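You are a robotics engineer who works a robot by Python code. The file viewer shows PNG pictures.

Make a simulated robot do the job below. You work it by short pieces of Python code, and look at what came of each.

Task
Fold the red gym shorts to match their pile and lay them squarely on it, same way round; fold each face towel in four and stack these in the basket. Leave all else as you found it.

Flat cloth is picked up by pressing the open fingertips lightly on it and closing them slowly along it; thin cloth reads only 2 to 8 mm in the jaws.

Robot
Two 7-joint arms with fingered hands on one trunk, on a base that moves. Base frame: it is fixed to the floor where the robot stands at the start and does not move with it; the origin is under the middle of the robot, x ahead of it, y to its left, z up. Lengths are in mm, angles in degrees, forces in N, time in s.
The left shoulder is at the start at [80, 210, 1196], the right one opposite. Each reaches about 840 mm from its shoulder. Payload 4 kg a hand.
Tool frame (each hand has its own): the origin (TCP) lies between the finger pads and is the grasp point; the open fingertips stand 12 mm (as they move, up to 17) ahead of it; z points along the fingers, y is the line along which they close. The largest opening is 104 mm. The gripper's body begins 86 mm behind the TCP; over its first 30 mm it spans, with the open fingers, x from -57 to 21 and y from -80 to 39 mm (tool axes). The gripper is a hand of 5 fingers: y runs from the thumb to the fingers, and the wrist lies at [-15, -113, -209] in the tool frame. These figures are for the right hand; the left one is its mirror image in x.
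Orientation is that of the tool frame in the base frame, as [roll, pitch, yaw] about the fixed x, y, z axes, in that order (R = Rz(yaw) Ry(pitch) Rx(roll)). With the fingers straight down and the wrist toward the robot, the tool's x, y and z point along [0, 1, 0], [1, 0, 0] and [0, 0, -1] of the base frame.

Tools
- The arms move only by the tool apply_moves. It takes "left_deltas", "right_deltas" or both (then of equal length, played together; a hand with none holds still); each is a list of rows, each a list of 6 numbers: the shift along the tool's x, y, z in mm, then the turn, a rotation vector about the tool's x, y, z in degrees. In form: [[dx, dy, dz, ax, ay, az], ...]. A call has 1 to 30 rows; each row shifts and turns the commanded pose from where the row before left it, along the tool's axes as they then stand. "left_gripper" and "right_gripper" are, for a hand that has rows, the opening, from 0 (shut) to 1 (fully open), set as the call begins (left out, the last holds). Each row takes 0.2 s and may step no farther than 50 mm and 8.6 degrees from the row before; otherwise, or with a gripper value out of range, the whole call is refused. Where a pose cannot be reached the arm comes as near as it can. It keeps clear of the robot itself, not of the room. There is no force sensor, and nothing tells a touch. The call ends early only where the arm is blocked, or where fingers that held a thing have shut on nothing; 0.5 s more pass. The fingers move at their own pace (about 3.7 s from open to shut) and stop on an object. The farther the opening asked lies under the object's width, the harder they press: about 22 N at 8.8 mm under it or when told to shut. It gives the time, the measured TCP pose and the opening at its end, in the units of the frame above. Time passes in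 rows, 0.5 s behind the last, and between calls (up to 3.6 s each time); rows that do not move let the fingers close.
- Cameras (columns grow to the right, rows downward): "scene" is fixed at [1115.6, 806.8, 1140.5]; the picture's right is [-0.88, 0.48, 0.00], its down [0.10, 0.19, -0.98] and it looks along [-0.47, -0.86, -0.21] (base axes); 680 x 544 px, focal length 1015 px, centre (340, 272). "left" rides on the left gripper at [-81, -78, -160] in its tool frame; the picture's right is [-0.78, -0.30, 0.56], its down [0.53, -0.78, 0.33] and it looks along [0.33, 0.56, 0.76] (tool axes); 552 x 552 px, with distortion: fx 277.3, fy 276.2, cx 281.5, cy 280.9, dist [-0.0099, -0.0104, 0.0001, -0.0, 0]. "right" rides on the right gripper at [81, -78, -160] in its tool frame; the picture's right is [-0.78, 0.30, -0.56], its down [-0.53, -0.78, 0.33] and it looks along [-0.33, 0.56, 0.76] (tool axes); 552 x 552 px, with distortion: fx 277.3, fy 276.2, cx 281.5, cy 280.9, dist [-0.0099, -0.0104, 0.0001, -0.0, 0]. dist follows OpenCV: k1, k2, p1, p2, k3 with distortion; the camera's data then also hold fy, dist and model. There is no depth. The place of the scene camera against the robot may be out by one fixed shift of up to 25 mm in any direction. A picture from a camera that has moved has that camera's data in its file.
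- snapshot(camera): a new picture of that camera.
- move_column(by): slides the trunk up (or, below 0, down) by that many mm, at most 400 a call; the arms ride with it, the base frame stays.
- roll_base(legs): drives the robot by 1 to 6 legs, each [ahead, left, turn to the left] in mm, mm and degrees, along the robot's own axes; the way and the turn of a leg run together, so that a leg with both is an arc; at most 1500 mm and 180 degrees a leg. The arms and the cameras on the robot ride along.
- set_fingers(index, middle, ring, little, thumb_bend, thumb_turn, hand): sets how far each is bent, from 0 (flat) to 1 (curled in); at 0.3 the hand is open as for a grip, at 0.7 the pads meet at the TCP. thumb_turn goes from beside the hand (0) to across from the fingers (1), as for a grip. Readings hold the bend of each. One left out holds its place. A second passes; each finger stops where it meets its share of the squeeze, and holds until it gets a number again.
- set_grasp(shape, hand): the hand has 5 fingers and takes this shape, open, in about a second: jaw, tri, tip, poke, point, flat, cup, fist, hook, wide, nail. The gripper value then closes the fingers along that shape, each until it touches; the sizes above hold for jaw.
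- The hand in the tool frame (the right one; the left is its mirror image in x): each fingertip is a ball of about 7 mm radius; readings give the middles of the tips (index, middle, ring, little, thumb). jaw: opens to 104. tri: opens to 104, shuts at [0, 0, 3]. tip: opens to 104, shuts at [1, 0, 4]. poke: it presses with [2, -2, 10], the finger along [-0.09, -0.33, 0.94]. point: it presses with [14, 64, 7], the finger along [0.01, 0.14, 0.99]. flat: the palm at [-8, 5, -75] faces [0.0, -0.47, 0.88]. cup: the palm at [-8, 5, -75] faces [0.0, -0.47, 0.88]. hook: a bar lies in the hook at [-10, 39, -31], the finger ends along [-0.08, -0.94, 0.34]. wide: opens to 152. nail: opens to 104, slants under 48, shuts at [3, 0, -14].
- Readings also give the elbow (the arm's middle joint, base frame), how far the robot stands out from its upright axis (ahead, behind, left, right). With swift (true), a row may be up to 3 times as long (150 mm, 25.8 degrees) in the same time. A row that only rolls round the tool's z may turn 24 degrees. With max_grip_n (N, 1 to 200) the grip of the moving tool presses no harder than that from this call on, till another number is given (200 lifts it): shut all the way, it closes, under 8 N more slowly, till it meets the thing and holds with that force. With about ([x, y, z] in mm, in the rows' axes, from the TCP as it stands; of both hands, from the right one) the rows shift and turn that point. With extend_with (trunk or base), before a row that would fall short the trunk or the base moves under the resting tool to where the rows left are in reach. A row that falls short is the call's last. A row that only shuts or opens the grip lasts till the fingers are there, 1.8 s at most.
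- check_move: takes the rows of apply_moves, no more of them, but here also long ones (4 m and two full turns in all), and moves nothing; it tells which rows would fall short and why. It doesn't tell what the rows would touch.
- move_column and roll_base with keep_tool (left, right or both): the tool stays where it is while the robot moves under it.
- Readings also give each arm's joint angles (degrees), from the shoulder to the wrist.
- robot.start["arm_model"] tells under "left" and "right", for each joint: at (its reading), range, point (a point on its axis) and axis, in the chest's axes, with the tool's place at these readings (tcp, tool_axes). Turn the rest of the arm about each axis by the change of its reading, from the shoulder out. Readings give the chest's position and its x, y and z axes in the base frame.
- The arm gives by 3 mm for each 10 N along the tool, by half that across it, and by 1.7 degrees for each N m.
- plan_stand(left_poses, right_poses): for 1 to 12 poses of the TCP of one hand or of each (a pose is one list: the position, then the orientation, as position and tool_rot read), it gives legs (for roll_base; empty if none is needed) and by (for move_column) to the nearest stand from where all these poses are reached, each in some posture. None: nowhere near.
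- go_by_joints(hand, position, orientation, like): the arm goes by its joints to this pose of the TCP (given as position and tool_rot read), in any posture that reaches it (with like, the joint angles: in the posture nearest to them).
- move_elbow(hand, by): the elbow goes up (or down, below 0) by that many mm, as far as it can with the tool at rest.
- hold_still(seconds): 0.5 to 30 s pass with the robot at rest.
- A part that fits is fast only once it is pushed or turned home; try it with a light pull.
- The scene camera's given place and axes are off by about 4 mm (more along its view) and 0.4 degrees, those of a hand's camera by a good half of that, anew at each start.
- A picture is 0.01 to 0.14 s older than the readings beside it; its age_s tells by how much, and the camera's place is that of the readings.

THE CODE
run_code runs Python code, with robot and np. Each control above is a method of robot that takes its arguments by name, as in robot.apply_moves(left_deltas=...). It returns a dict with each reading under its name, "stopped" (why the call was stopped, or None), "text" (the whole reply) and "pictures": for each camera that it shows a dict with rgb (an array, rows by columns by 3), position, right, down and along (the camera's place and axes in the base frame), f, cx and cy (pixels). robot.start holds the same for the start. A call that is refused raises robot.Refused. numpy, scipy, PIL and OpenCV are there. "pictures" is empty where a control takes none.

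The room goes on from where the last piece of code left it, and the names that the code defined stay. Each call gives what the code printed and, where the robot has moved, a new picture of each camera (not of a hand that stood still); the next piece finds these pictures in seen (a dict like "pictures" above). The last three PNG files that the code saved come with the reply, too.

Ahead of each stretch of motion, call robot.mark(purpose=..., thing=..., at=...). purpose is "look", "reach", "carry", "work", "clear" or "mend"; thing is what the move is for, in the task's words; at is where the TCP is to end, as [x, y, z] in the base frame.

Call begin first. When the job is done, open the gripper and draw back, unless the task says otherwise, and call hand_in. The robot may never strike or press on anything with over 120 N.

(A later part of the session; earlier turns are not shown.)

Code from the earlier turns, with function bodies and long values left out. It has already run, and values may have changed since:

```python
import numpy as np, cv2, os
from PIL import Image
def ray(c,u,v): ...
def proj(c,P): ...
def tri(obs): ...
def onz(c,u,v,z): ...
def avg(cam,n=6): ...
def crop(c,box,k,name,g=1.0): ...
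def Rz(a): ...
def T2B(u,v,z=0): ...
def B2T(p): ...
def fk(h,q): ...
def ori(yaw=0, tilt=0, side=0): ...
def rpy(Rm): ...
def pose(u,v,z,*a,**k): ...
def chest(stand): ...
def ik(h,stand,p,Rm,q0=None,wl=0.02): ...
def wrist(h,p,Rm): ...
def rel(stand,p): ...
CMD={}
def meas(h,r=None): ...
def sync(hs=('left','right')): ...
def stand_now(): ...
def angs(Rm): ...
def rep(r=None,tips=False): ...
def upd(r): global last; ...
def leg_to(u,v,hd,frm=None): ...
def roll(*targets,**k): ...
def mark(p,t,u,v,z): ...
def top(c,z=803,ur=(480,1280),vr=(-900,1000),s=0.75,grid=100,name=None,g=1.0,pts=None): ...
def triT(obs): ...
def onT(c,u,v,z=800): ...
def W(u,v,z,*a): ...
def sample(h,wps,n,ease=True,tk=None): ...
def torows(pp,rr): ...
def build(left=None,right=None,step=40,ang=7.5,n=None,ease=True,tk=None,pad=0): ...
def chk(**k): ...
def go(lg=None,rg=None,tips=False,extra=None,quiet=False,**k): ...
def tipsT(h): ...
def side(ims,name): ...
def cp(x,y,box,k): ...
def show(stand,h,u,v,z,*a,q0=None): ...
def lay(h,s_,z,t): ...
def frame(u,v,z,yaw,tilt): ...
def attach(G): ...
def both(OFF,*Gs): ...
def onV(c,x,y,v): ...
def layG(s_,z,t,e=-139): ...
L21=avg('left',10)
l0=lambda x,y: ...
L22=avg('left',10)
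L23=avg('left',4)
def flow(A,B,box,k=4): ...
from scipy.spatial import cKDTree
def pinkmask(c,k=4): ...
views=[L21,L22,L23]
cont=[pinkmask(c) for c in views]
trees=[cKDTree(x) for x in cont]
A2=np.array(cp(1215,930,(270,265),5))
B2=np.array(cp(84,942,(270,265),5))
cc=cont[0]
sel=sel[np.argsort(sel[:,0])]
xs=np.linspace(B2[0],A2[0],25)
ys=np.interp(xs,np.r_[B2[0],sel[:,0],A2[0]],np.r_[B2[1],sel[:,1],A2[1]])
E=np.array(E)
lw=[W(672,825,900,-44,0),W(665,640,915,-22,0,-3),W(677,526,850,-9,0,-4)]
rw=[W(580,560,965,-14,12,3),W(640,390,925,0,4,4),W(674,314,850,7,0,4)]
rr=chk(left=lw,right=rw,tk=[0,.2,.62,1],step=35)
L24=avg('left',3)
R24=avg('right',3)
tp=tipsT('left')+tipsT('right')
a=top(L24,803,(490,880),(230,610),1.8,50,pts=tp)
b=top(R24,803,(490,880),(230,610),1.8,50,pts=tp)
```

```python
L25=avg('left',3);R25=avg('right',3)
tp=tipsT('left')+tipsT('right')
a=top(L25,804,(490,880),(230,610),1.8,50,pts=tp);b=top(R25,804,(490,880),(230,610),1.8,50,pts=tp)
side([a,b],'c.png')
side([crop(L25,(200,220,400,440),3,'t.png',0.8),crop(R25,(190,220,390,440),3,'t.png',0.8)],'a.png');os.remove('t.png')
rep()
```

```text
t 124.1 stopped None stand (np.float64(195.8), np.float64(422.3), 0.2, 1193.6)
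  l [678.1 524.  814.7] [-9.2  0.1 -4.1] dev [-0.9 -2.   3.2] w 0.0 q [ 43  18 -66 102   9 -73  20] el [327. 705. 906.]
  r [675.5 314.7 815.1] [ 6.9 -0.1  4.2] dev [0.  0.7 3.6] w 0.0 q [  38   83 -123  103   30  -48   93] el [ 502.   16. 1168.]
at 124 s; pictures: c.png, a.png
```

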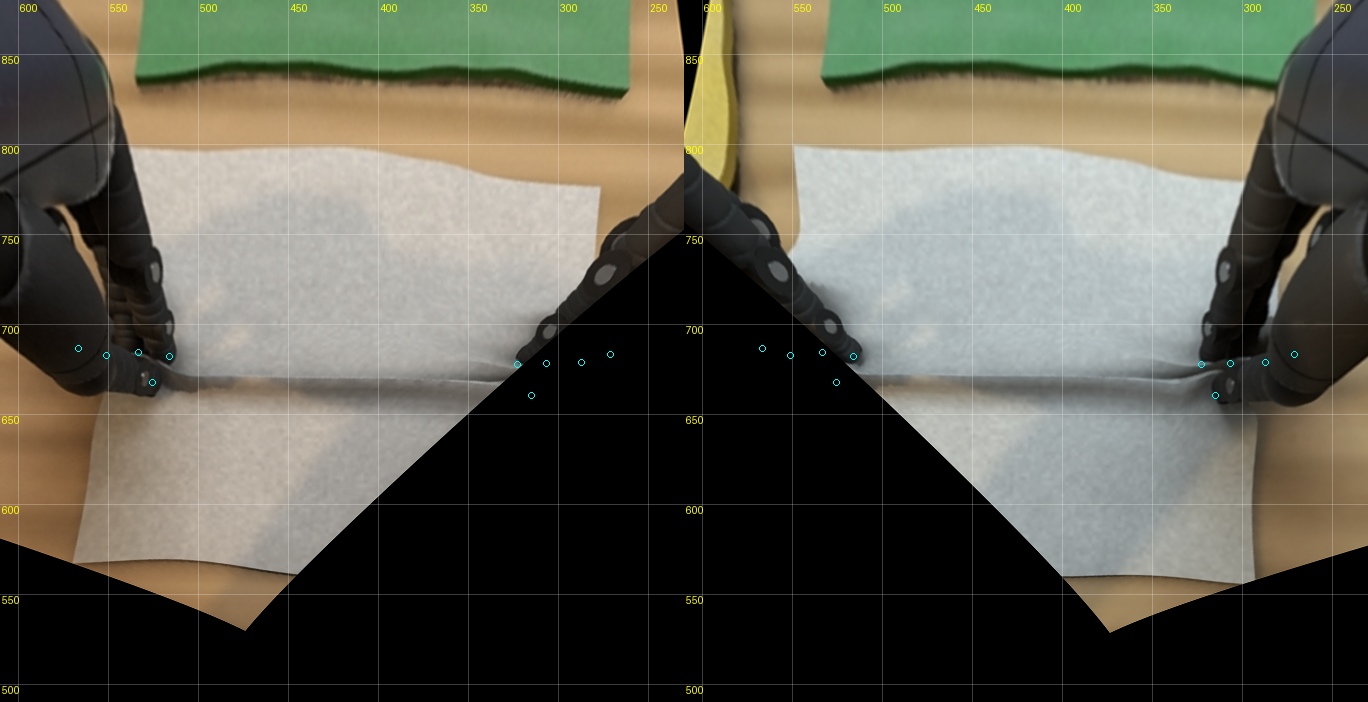

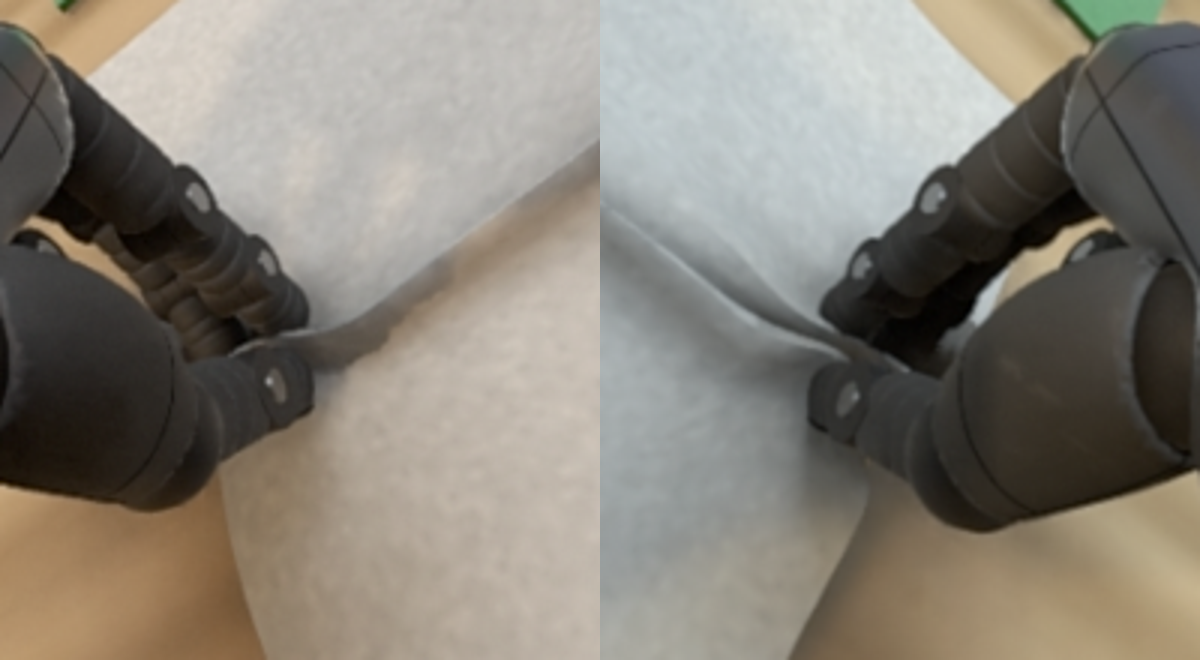

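```python
mark('work','white face towel',677,420,823)
CMD['left']=W(679,526,814,-9,0,-4);CMD['right']=W(675.5,314,814,7,0,4)
OFF=attach(frame(677.2,420,814,-1,0))
CMD['left']=W(679,526,811.5,-9,0,-4);CMD['right']=W(675.5,314,811.5,7,0,4)
k=both(OFF,frame(680,420,870,-1,3),frame(715,420,935,-1,10),frame(775,420,955,-1,16),frame(800,420,950,-1,20))
rr=chk(**k,step=22)
if 'every row' in rr['text']:
    r=go(**k,step=22,tips=True)
S26=avg('scene',2)
```

```text
15 rows: every row is in reach
left fingertips at the last pose, as now bent (base frame): [[849.0, 444.0, 947.0], [852.0, 461.0, 948.0], [852.0, 479.0, 949.0], [854.0, 495.0, 961.0], [835.0, 454.0, 943.0]]
right fingertips at the last pose, as now bent (base frame): [[826.0, 250.0, 947.0], [826.0, 234.0, 946.0], [825.0, 215.0, 948.0], [823.0, 200.0, 961.0], [810.0, 245.0, 942.0]]
t 127.7 stopped None stand (np.float64(195.8), np.float64(422.3), 0.2, 1195.0)
  l [802.1 524.3 949.9] [-9.5 19.6 -1.1] dev [ 0.3 -1.7 -0.1] w 0.0 q [ 30  40 -56  98  12 -66  27] el [429. 739. 958.]
    tips [[-7.0, 4.8, 4.8], [10.0, 4.9, 3.4], [27.6, 0.2, 1.3], [42.2, 1.5, -12.2], [-1.4, -10.2, 3.0]] [0.67, 0.71, 0.72, 0.72, 0.69, 1.0]
  r [798.4 314.5 950.3] [ 7.5 19.8  1.1] dev [0.1 0.5 0.2] w 0.0 q [  37   94 -112   99   26  -47   91] el [ 504.   19. 1221.]
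    tips [[6.7, 4.7, 5.1], [-7.1, 2.2, 4.8], [-28.1, -0.1, 1.3], [-43.7, 2.4, -12.2], [3.1, -13.8, 3.3]] [0.69, 0.71, 0.72, 0.72, 0.65, 1.0]
at 129 s; pictures: scene, right, left
```

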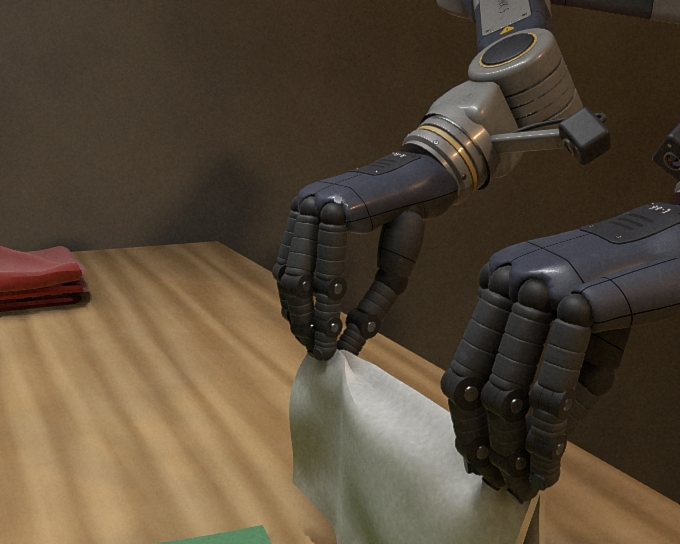

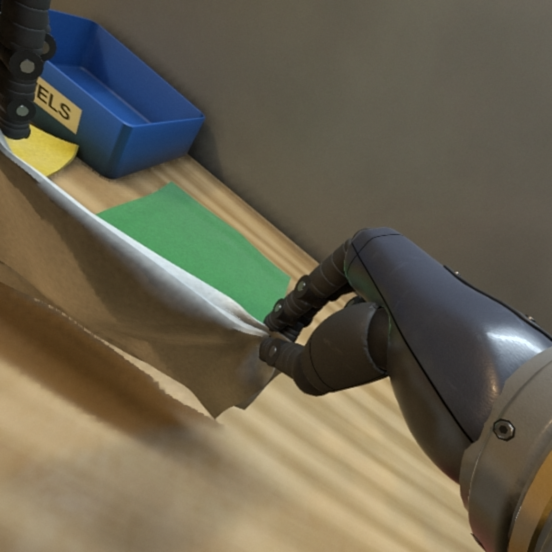

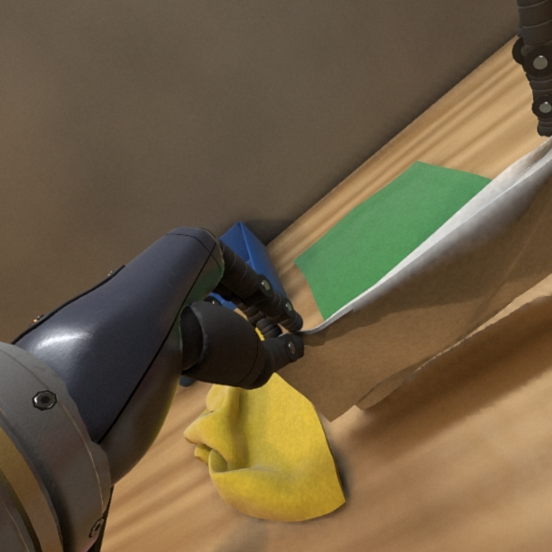

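```python
L26=avg('left',2);R26=avg('right',2)
for z in (805,815,825): print(z,onT(L26,361,410,z),onT(L26,330,422,z),onT(R26,215,419,z),onT(R26,244,410,z))
k=both(OFF,frame(790,420,932,-1,22),frame(750,420,888,-1,27),frame(700,420,845,-1,32),frame(672,420,823,-1,35))
rr=chk(**k,step=16)
if 'every row' in rr['text']:
    r=go(**k,step=16)
L27=avg('left',3);R27=avg('right',3)
a=top(L27,806,(560,880),(230,610),1.8,50);b=top(R27,806,(560,880),(230,610),1.8,50)
side([a,b],'c.png')
```

```text
805 [803.4 540.5 805. ] [810.5 575.9 805. ] [799.5 282.1 805. ] [824.1 255.1 805. ]
815 [798.2 537.8 815. ] [805. 572. 815.] [794.3 285.4 815. ] [818.1 259.5 815. ]
825 [792.9 535.2 825. ] [799.5 568.  825. ] [789.2 288.9 825. ] [812.1 264.  825. ]
15 rows: every row is in reach
left fingertips at the last pose, as now bent (base frame): [[722.0, 456.0, 821.0], [726.0, 472.0, 823.0], [725.0, 490.0, 823.0], [723.0, 507.0, 835.0], [711.0, 465.0, 815.0]]
right fingertips at the last pose, as now bent (base frame): [[701.0, 262.0, 821.0], [700.0, 248.0, 820.0], [697.0, 227.0, 823.0], [692.0, 212.0, 835.0], [685.0, 257.0, 812.0]]
t 132.5 stopped None stand (np.float64(195.8), np.float64(422.3), 0.2, 1195.8)
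  l [674.2 524.5 823.3] [-10.8  34.5   1.8] dev [ 0.4 -1.5  0.3] w 0.0 q [ 35 -22 -37 106  14 -18 -31] el [165. 570. 924.]
  r [670.5 314.  823.3] [ 8.4 34.6 -1.1] dev [0.2 0.  0.2] w 0.0 q [  48   61 -138  106  -37  -70  114] el [ 444.    3. 1063.]
at 132 s; pictures: scene, right, left, c.png
```

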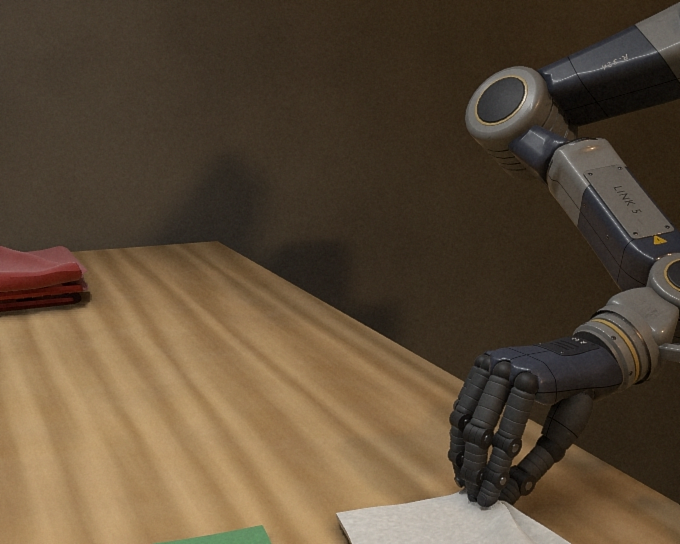

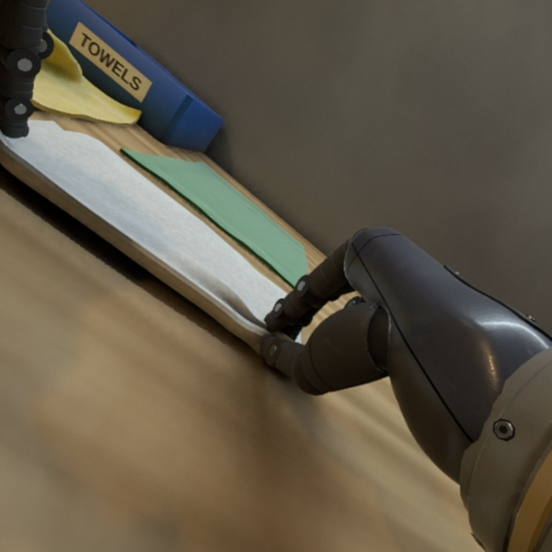

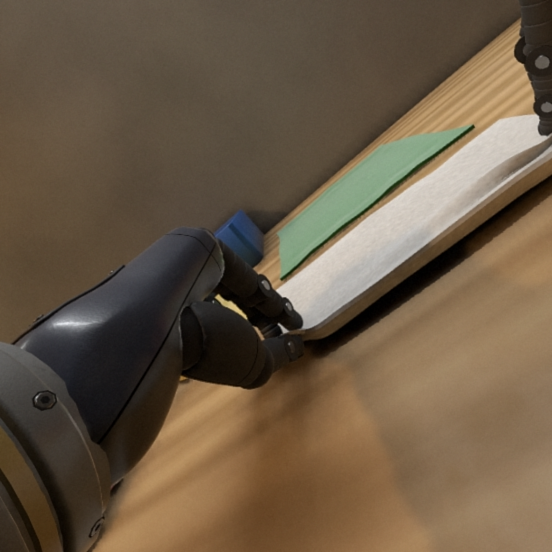

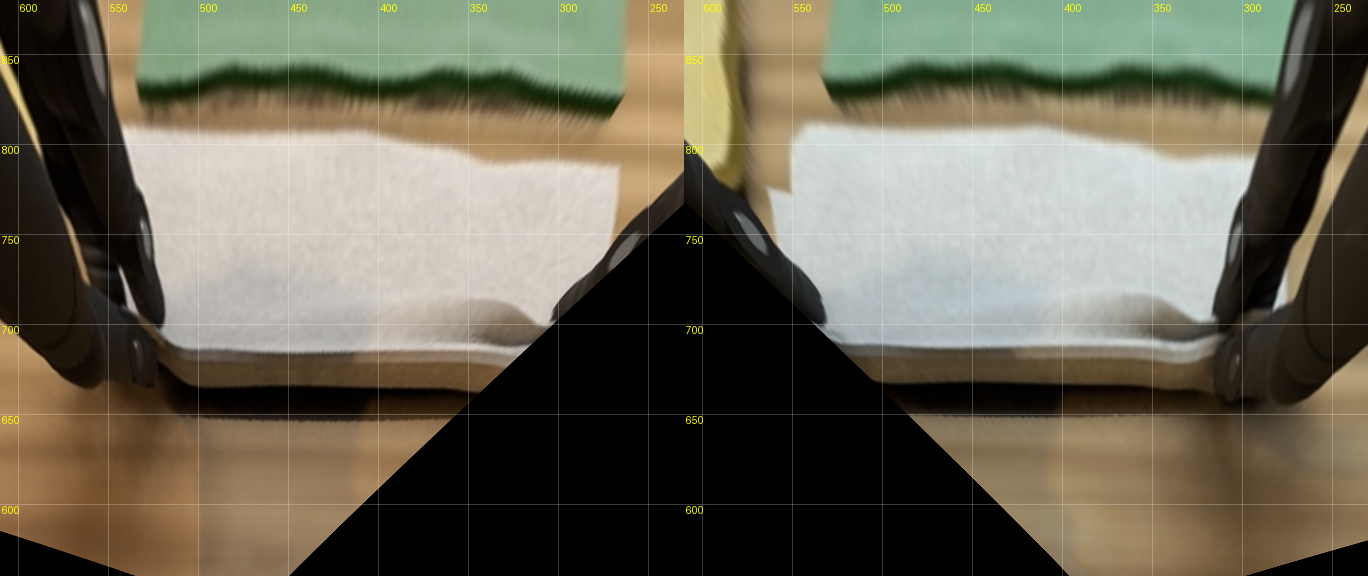

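```python
mark('clear','white face towel',730,430,900)
r=go(**both(OFF,frame(670,420,826,-1,35)),n=4,lg=0.25,rg=0.25,quiet=True)
k=both(OFF,frame(645,420,842,-1,33),frame(640,420,890,-1,18))
k['left'].append(W(700,450,915,-55,0));k['right'].append(W(660,170,930,15,5))
rr=chk(**k,step=30,tk=[0,.18,.42,1])
if 'every row' in rr['text']:
    r=go(**k,step=30,tk=[0,.18,.42,1],lg=0.52)
L28=avg('left',3);R28=avg('right',3)
a=top(L28,805,(600,880),(230,610),1.8,50);b=top(R28,805,(600,880),(230,610),1.8,50)
side([a,b],'c.png')
```

```text
15 rows: every row is in reach
left fingertips at the last pose, as now bent (base frame): [[741.0, 365.0, 910.0], [756.0, 374.0, 910.0], [771.0, 382.0, 913.0], [785.0, 387.0, 927.0], [726.0, 405.0, 911.0]]
right fingertips at the last pose, as now bent (base frame): [[691.0, 121.0, 927.0], [694.0, 105.0, 927.0], [698.0, 88.0, 930.0], [701.0, 73.0, 943.0], [652.0, 108.0, 925.0]]
t 139.5 stopped None stand (np.float64(195.8), np.float64(422.3), 0.2, 1196.4)
  l [700.5 447.9 914.7] [-55.1  -0.1   0. ] dev [ 0.5 -2.1 -0.3] w 53.6 q [ 22  43 -51  93  47 -82 -14] el [455. 722. 970.]
  r [660.4 170.1 929.7] [14.9  5.2  0.1] dev [ 0.4  0.1 -0.3] w 27.6 q [  79   80 -100  116   55  -48   33] el [ 312.  -80. 1148.]
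at 139 s; pictures: scene, right, left, c.png
```

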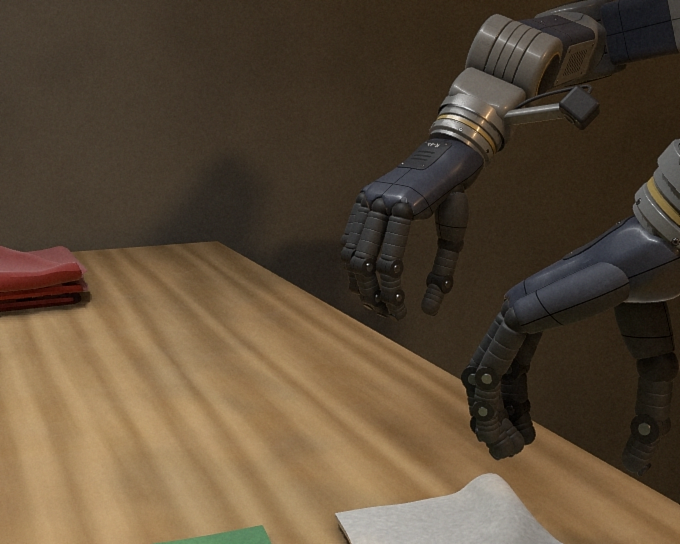

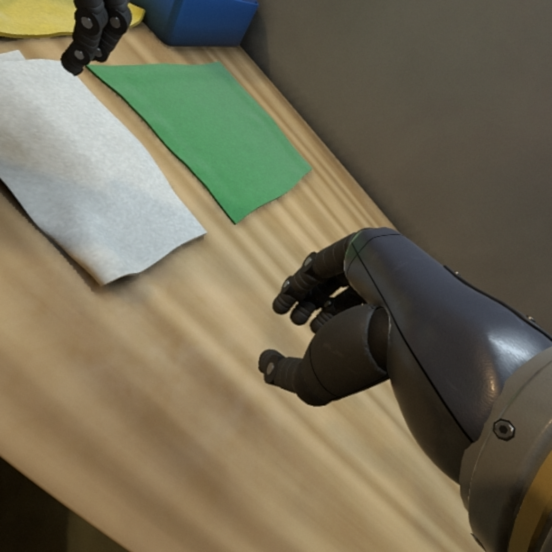

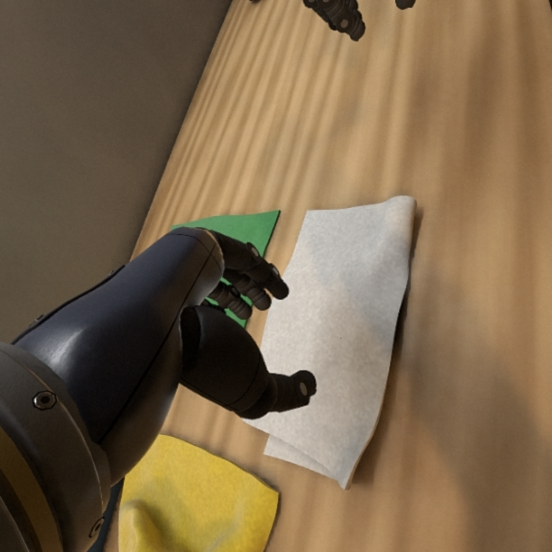

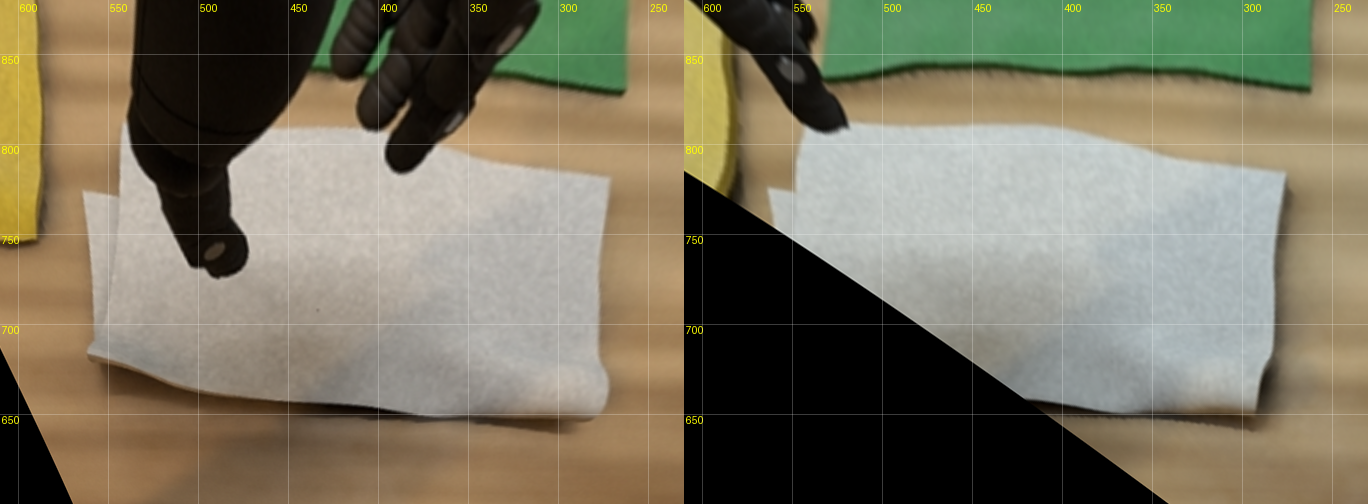

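```python
L28=avg('left',16);R28=avg('right',16);S28=avg('scene',6)
def enh(I,sig=4,gain=9):
    a=np.array(I).astype(np.float32).mean(-1);m=(a>0.75*np.percentile(a,80)).astype(np.float32)
    g=lambda s:cv2.GaussianBlur(a*m,(0,0),s)/(cv2.GaussianBlur(m,(0,0),s)+1e-3)
    return Image.fromarray(np.clip(128+gain*(g(sig)-g(sig*6))*m,0,255).astype(np.uint8)).convert('RGB')
a=top(L28,805,(620,840),(250,590),2,0);b=top(R28,805,(620,840),(250,590),2,0)
side([enh(a,4,20),enh(b,4,20)],'a.png');side([top(L28,805,(620,840),(250,590),2,25),top(R28,805,(620,840),(250,590),2,25)],'c.png')
crop(S28,(320,455,600,544),5,'b.png',1.0)
print(triT([(L28,345,489),(R28,0,68)]),triT([(L28,265,454),(R28,21,50)]),triT([(L28,306,211),(R28,206,233)]))
```

```text
(array([715. , 554.4, 797.4]), [30.3, 30.3]) (array([777.2, 565.2, 801.7]), [3.0, 3.0]) (array([779.9, 274.7, 807.9]), [0.1, 0.1])
at 139 s; pictures: a.png, c.png, b.png
```

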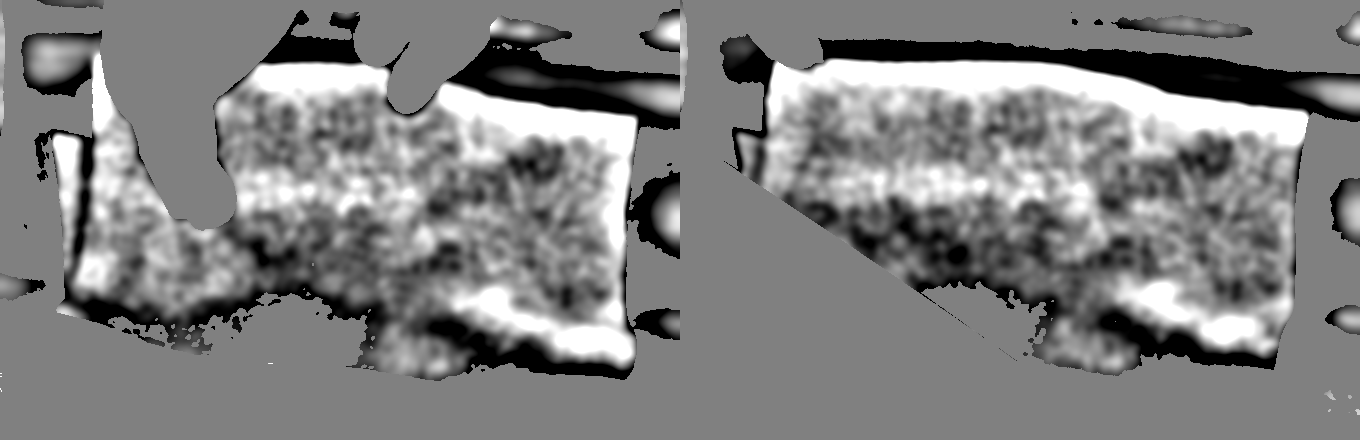

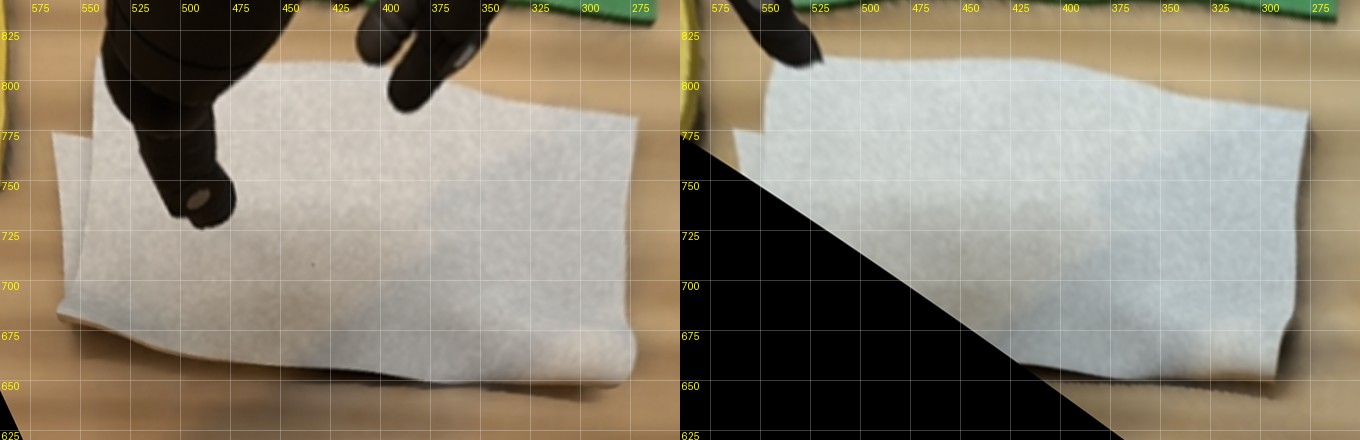

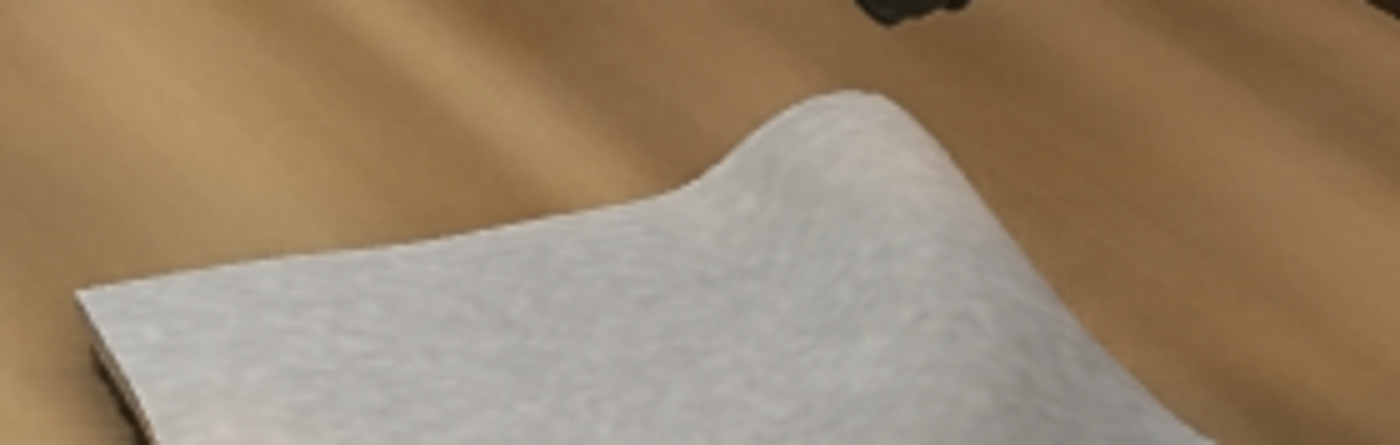

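```python
def Wt(tip,u,v,z,*a):
    Rm=ori(*a);return (T2B(u,v,z)-Rm@np.array(tip,float),Rm)
TB=[0,-12,3]
lw=[Wt(TB,755,550,865,-85,15),Wt(TB,764,555.5,825,-90,20)]
rw=[Wt(TB,660,370,900,15,12),Wt(TB,695,495,850,12,20),Wt(TB,698,505,828,10,22)]
rr=chk(left=lw,right=[rw[0],rw[2]],step=30)
```

```text
16 rows: every row is in reach
left fingertips at the last pose, as now bent (base frame): [[800.0, 443.0, 839.0], [817.0, 441.0, 839.0], [834.0, 441.0, 842.0], [849.0, 442.0, 856.0], [812.0, 507.0, 817.0]]
right fingertips at the last pose, as now bent (base frame): [[769.0, 451.0, 839.0], [771.0, 434.0, 839.0], [772.0, 417.0, 842.0], [770.0, 402.0, 855.0], [731.0, 442.0, 824.0]]
at 139 s; pictures: scene
```

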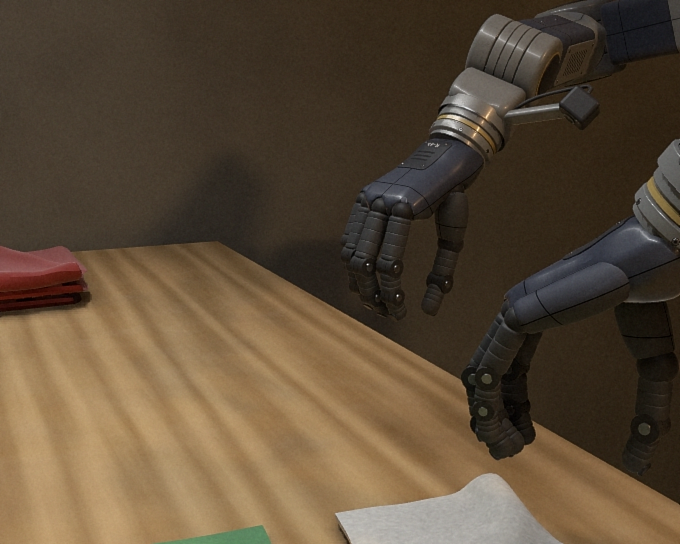

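```python
mark('mend','white face towel',678,520,817)
r=go(left=lw,right=[rw[0],rw[2]],step=30,lg=0.1,rg=0.1,tk=[0,.6,1],tips=True)
L29=avg('left',3);R29=avg('right',3)
tp=[tipsT('left')[4],tipsT('right')[4]];print(tp)
a=top(L29,803,(630,840),(450,620),3.4,25,pts=tp);b=top(R29,803,(630,840),(450,620),3.4,25,pts=tp)
side([a,b],'c.png')
```

```text
t 143.8 stopped None stand (np.float64(195.8), np.float64(422.3), 0.2, 1195.4)
  l [764.3 543.8 831.7] [-89.9  19.8  -0.3] dev [ 0.3 -1.4 -0.2] w 10.2 q [ 24  51 -38  42  86 -87 -92] el [477. 735. 994.]
    tips [[-6.0, 12.1, 3.6], [10.8, 11.4, 3.8], [26.6, 12.8, 1.8], [42.8, 14.4, -12.5], [0.2, -13.7, 3.2]] [0.66, 0.66, 0.66, 0.66, 0.66, 1.0]
  r [708.3 507.  834.7] [10.2 21.7 -0. ] dev [ 0.4  0.3 -0.6] w 11.2 q [  8  50 -95  87  -9 -72  86] el [ 503.  160. 1005.]
    tips [[6.0, 11.7, 3.6], [-10.8, 11.9, 3.6], [-27.9, 13.4, 0.6], [-43.0, 15.0, -12.0], [0.0, -13.2, 3.1]] [0.66, 0.66, 0.65, 0.66, 0.66, 1.0]
[array([764.5, 555.6, 824. ]), array([697.4, 505. , 826.9])]
at 144 s; pictures: scene, right, left, c.png
```

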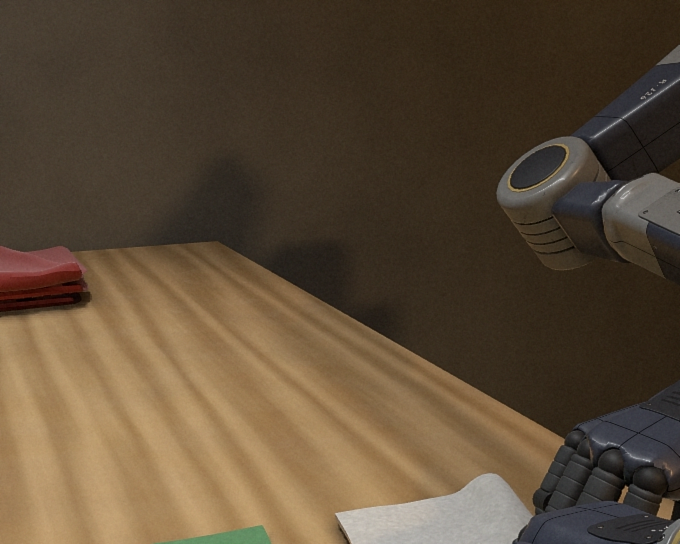

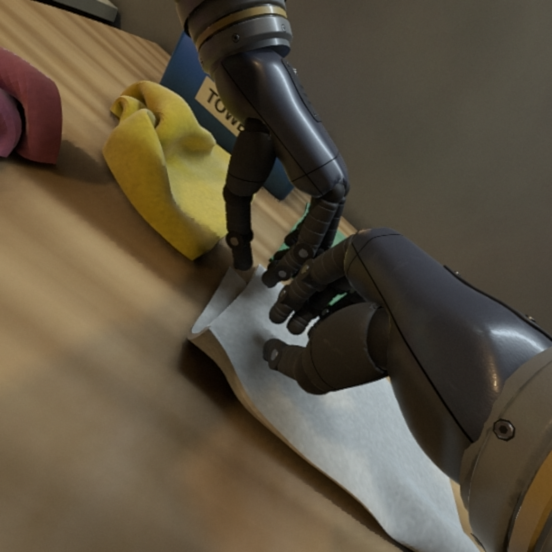

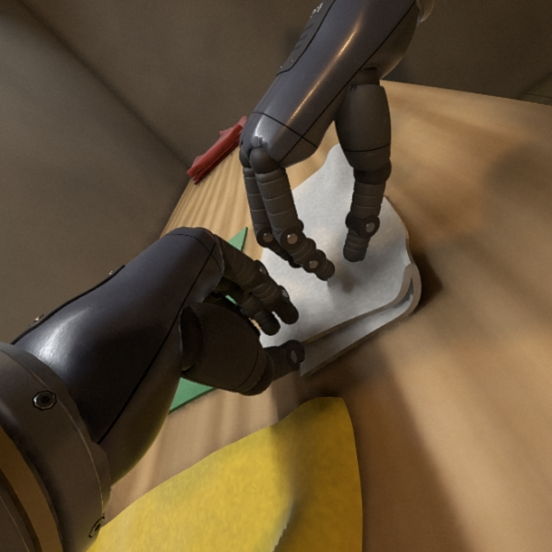

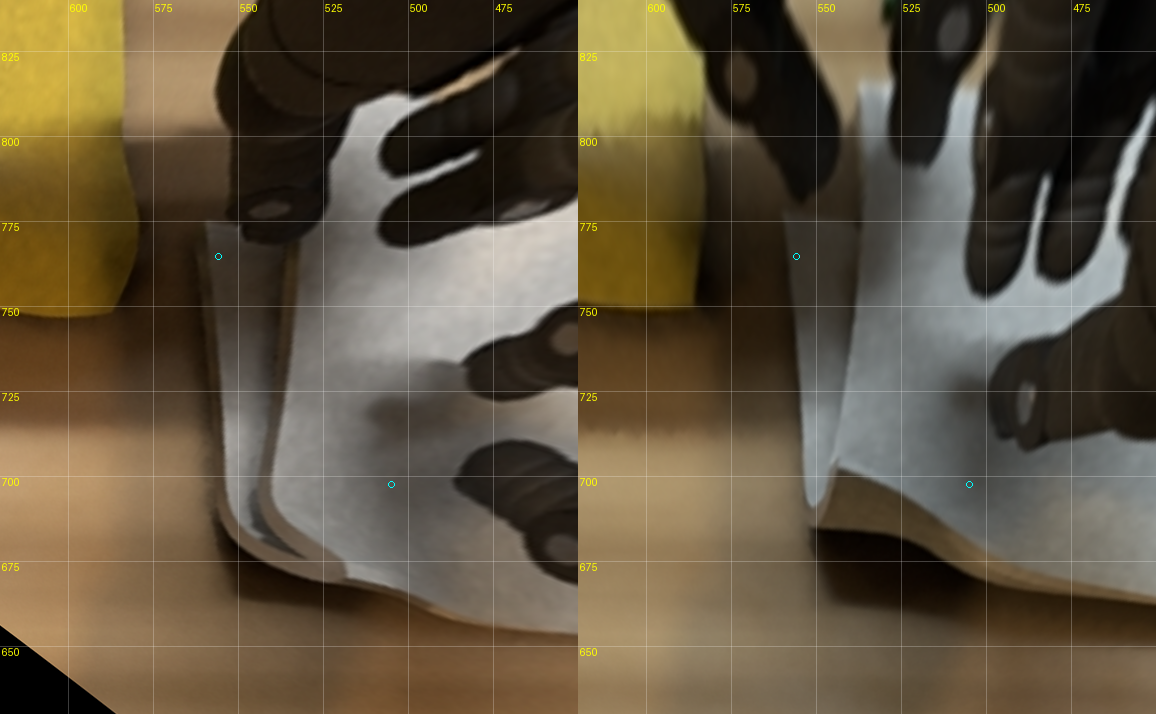

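```python
r=go(left=[Wt(TB,763,554,808,-90,20)],right=[Wt(TB,699,506,812.5,10,22)],step=7,tips=True)
```

```text
t 145.1 stopped None stand (np.float64(195.8), np.float64(422.3), 0.2, 1195.5)
  l [763.4 543.2 817.5] [-89.9  19.9  -0.1] dev [ 0.4 -0.5  2.6] w 10.2 q [ 23  50 -38  39  86 -86 -95] el [476. 732. 992.]
    tips [[-6.0, 12.1, 3.6], [10.8, 11.4, 3.8], [26.6, 12.8, 1.8], [42.8, 14.4, -12.5], [-0.3, -11.7, 3.2]] [0.66, 0.66, 0.66, 0.66, 0.66, 1.0]
  r [708.6 508.4 820.9] [10.2 21.7 -0. ] dev [-0.3  0.7  1.1] w 11.5 q [  8  49 -95  85 -10 -70  87] el [ 499.  162. 1000.]
    tips [[6.0, 11.7, 3.6], [-10.8, 11.9, 3.6], [-27.9, 13.4, 0.6], [-43.0, 15.0, -12.0], [1.1, -11.6, 1.7]] [0.66, 0.66, 0.65, 0.66, 0.66, 1.0]
at 145 s; pictures: scene, right, left
```

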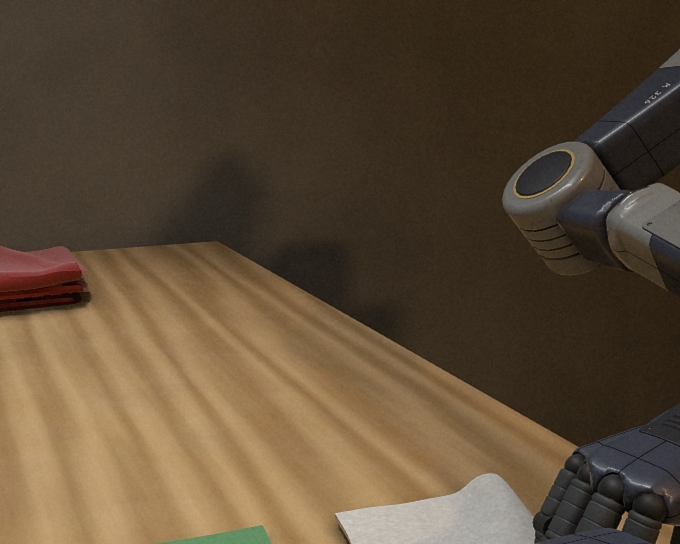

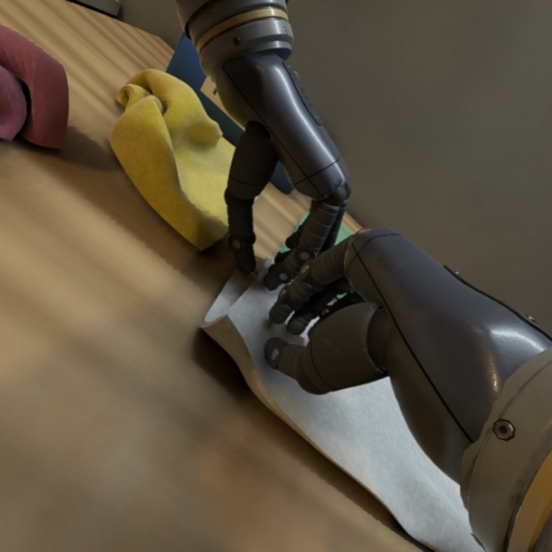

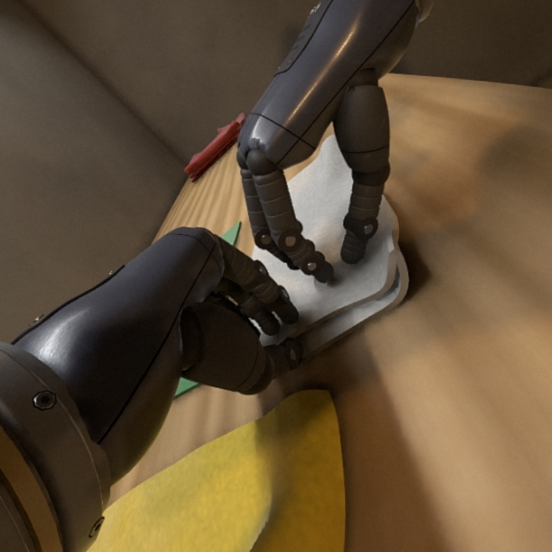

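```python
r=go(right=[Wt(TB,667,511,813.2,10,22)],step=6)
L30=avg('left',3);R30=avg('right',3)
side([crop(L30,(230,120,460,400),3,'t.png',0.7),crop(R30,(160,220,400,500),3,'t.png',0.7)],'a.png');os.remove('t.png')
```

```text
t 147.2 stopped None stand (np.float64(195.8), np.float64(422.3), 0.2, 1195.7)
  l [763.5 542.1 817.6] [-89.9  19.9  -0.2] dev [ 0.5 -1.6  2.7] w 9.9 q [ 23  50 -38  39  86 -86 -95] el [477. 731. 992.]
  r [677.6 512.3 821.2] [10.1 21.8  0. ] dev [ 0.7 -0.4  0.7] w 11.8 q [  8  47 -97  89 -13 -75  88] el [492. 165. 993.]
at 147 s; pictures: scene, right, a.png
```

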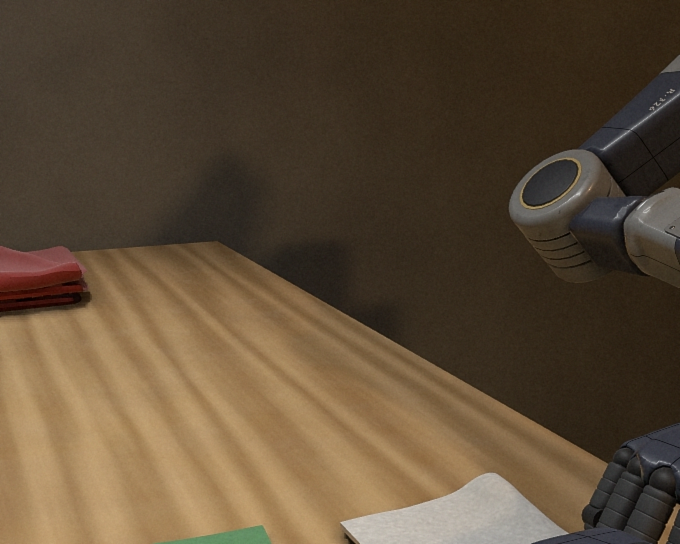

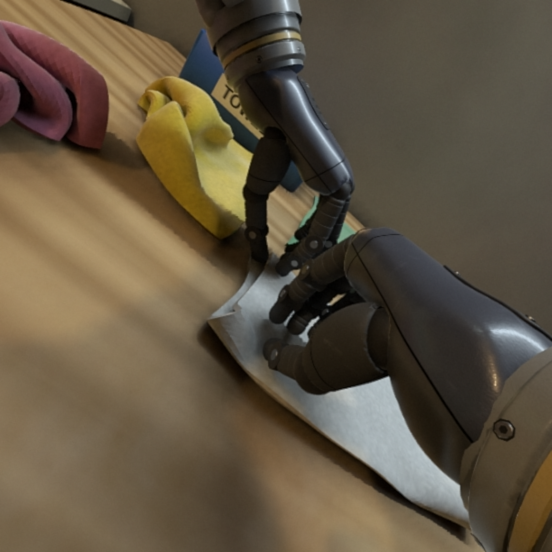

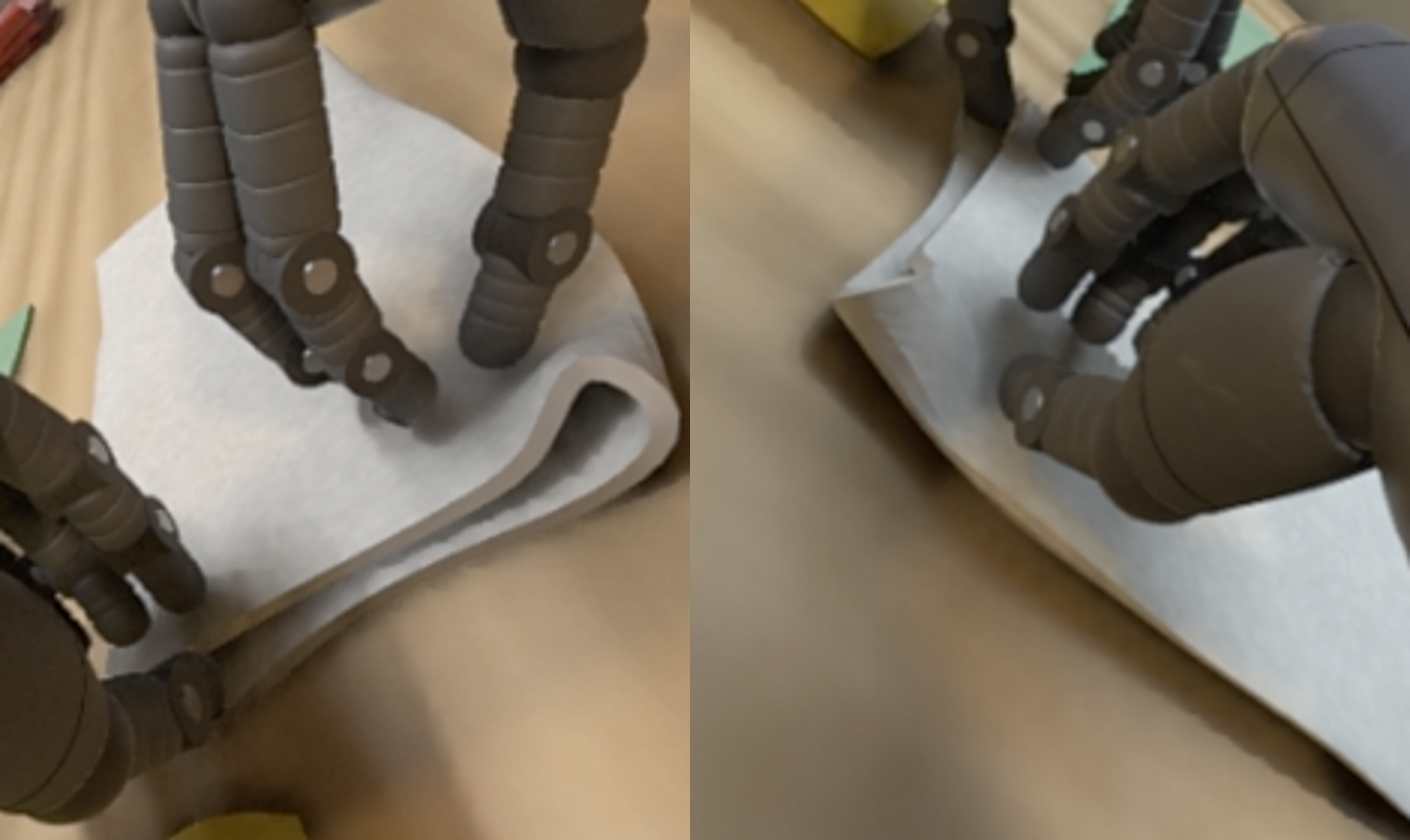

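```python
mark('reach','white face towel',715,420,815)
lw=[W(763,546,850,-90,18),W(740,510,890,-90,8),W(712,420,885,-90,0)]
rw=[W(677,512,855,10,20),W(660,360,915,12,10),W(650,150,930,15,5)]
rr=chk(left=lw,right=rw,step=35,tk=[0,.15,.55,1])
if 'every row' in rr['text']:
    r=go(left=lw,right=rw,step=35,tk=[0,.15,.55,1],lg=0.56)
L31=avg('left',3);R31=avg('right',3)
tp=tipsT('left')
side([top(L31,806,(620,840),(250,590),2,25,pts=tp),top(R31,806,(620,840),(250,590),2,25,pts=tp)],'c.png')
```

```text
20 rows: every row is in reach
left fingertips at the last pose, as now bent (base frame): [[739.0, 344.0, 880.0], [756.0, 342.0, 880.0], [772.0, 340.0, 883.0], [788.0, 336.0, 896.0], [746.0, 367.0, 881.0]]
right fingertips at the last pose, as now bent (base frame): [[672.0, 101.0, 927.0], [674.0, 84.0, 927.0], [678.0, 68.0, 930.0], [682.0, 53.0, 943.0], [648.0, 91.0, 925.0]]
t 152.3 stopped None stand (np.float64(195.8), np.float64(422.3), 0.2, 1195.9)
  l [711.9 418.9 884.2] [-89.8   0.2   0. ] dev [-0.1 -1.1 -0.8] w 58.6 q [ 15  52 -51  70  69 -82 -53] el [ 495.  707. 1002.]
  r [649.9 148.6 929.8] [14.9  4.9  0.3] dev [-0.1 -1.4 -0.2] w 10.8 q [ 85  74 -97 117  58 -51  22] el [ 282.  -76. 1118.]
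at 152 s; pictures: scene, right, left, c.png
```

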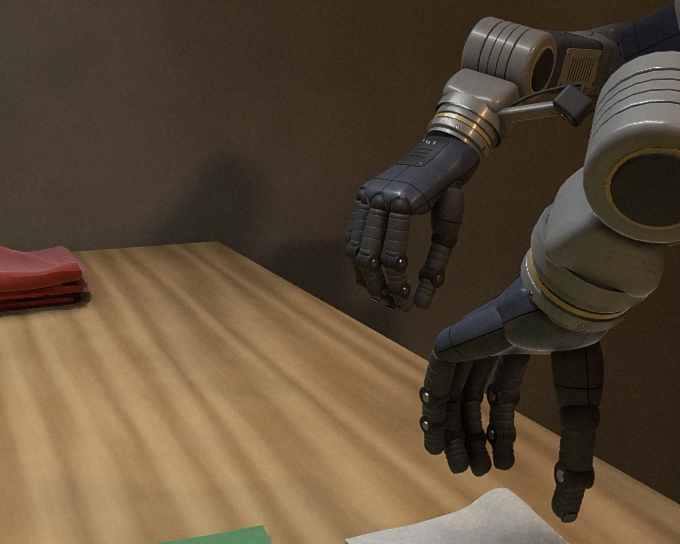

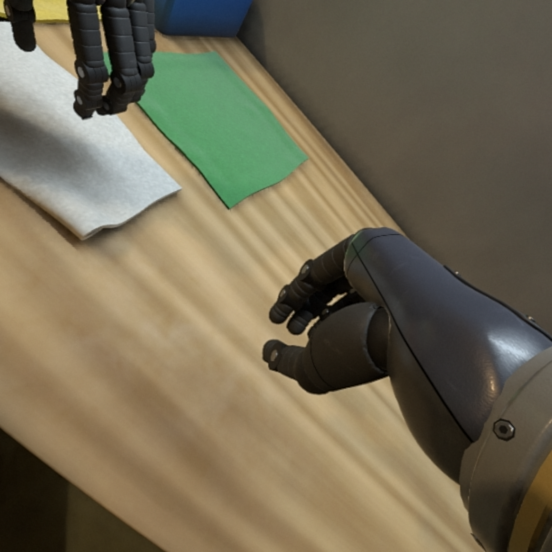

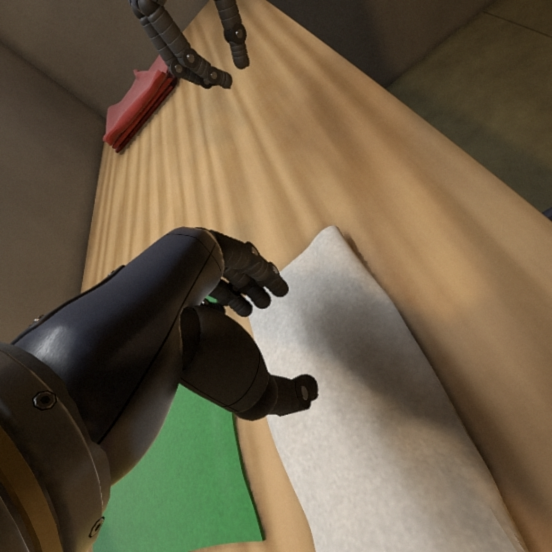

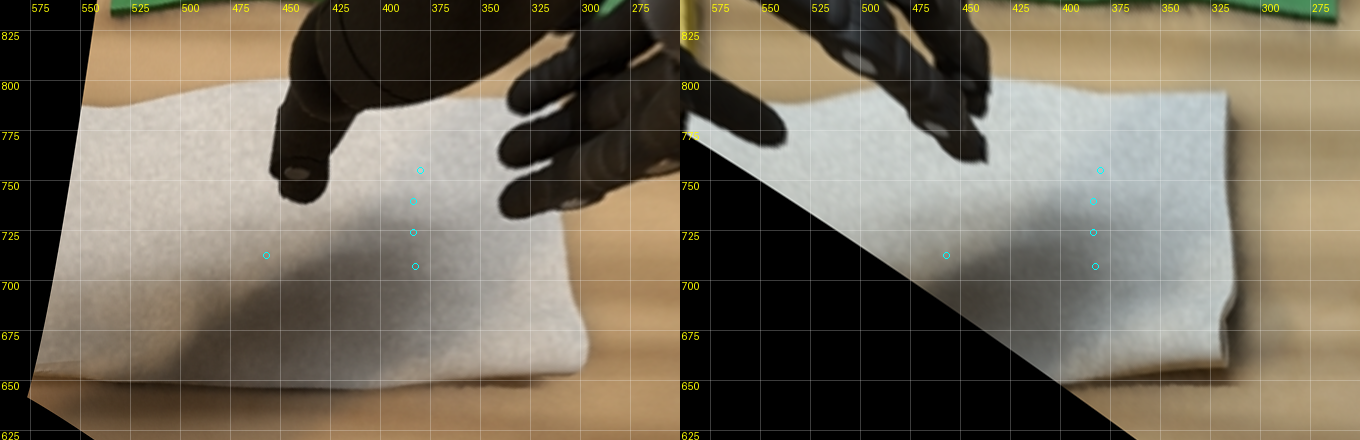

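```python
r=go(left=[W(716,460,855,-90,0)],step=20)
L32=avg('left',3);R32=avg('right',3)
tp=tipsT('left')
side([top(L32,806,(620,840),(280,620),2,25,pts=tp),top(R32,806,(620,840),(280,620),2,25,pts=tp)],'c.png')
```

```text
t 153.6 stopped None stand (np.float64(195.8), np.float64(422.3), 0.2, 1196.0)
  l [715.8 459.2 854.3] [-89.8   0.3  -0. ] dev [-0.2 -0.8 -0.7] w 58.6 q [ 20  49 -51  69  69 -83 -60] el [477. 721. 988.]
  r [649.9 148.8 929.8] [14.9  4.9  0.2] dev [-0.1 -1.2 -0.2] w 10.8 q [ 85  74 -97 117  58 -52  22] el [ 282.  -76. 1118.]
at 154 s; pictures: scene, left, c.png
```

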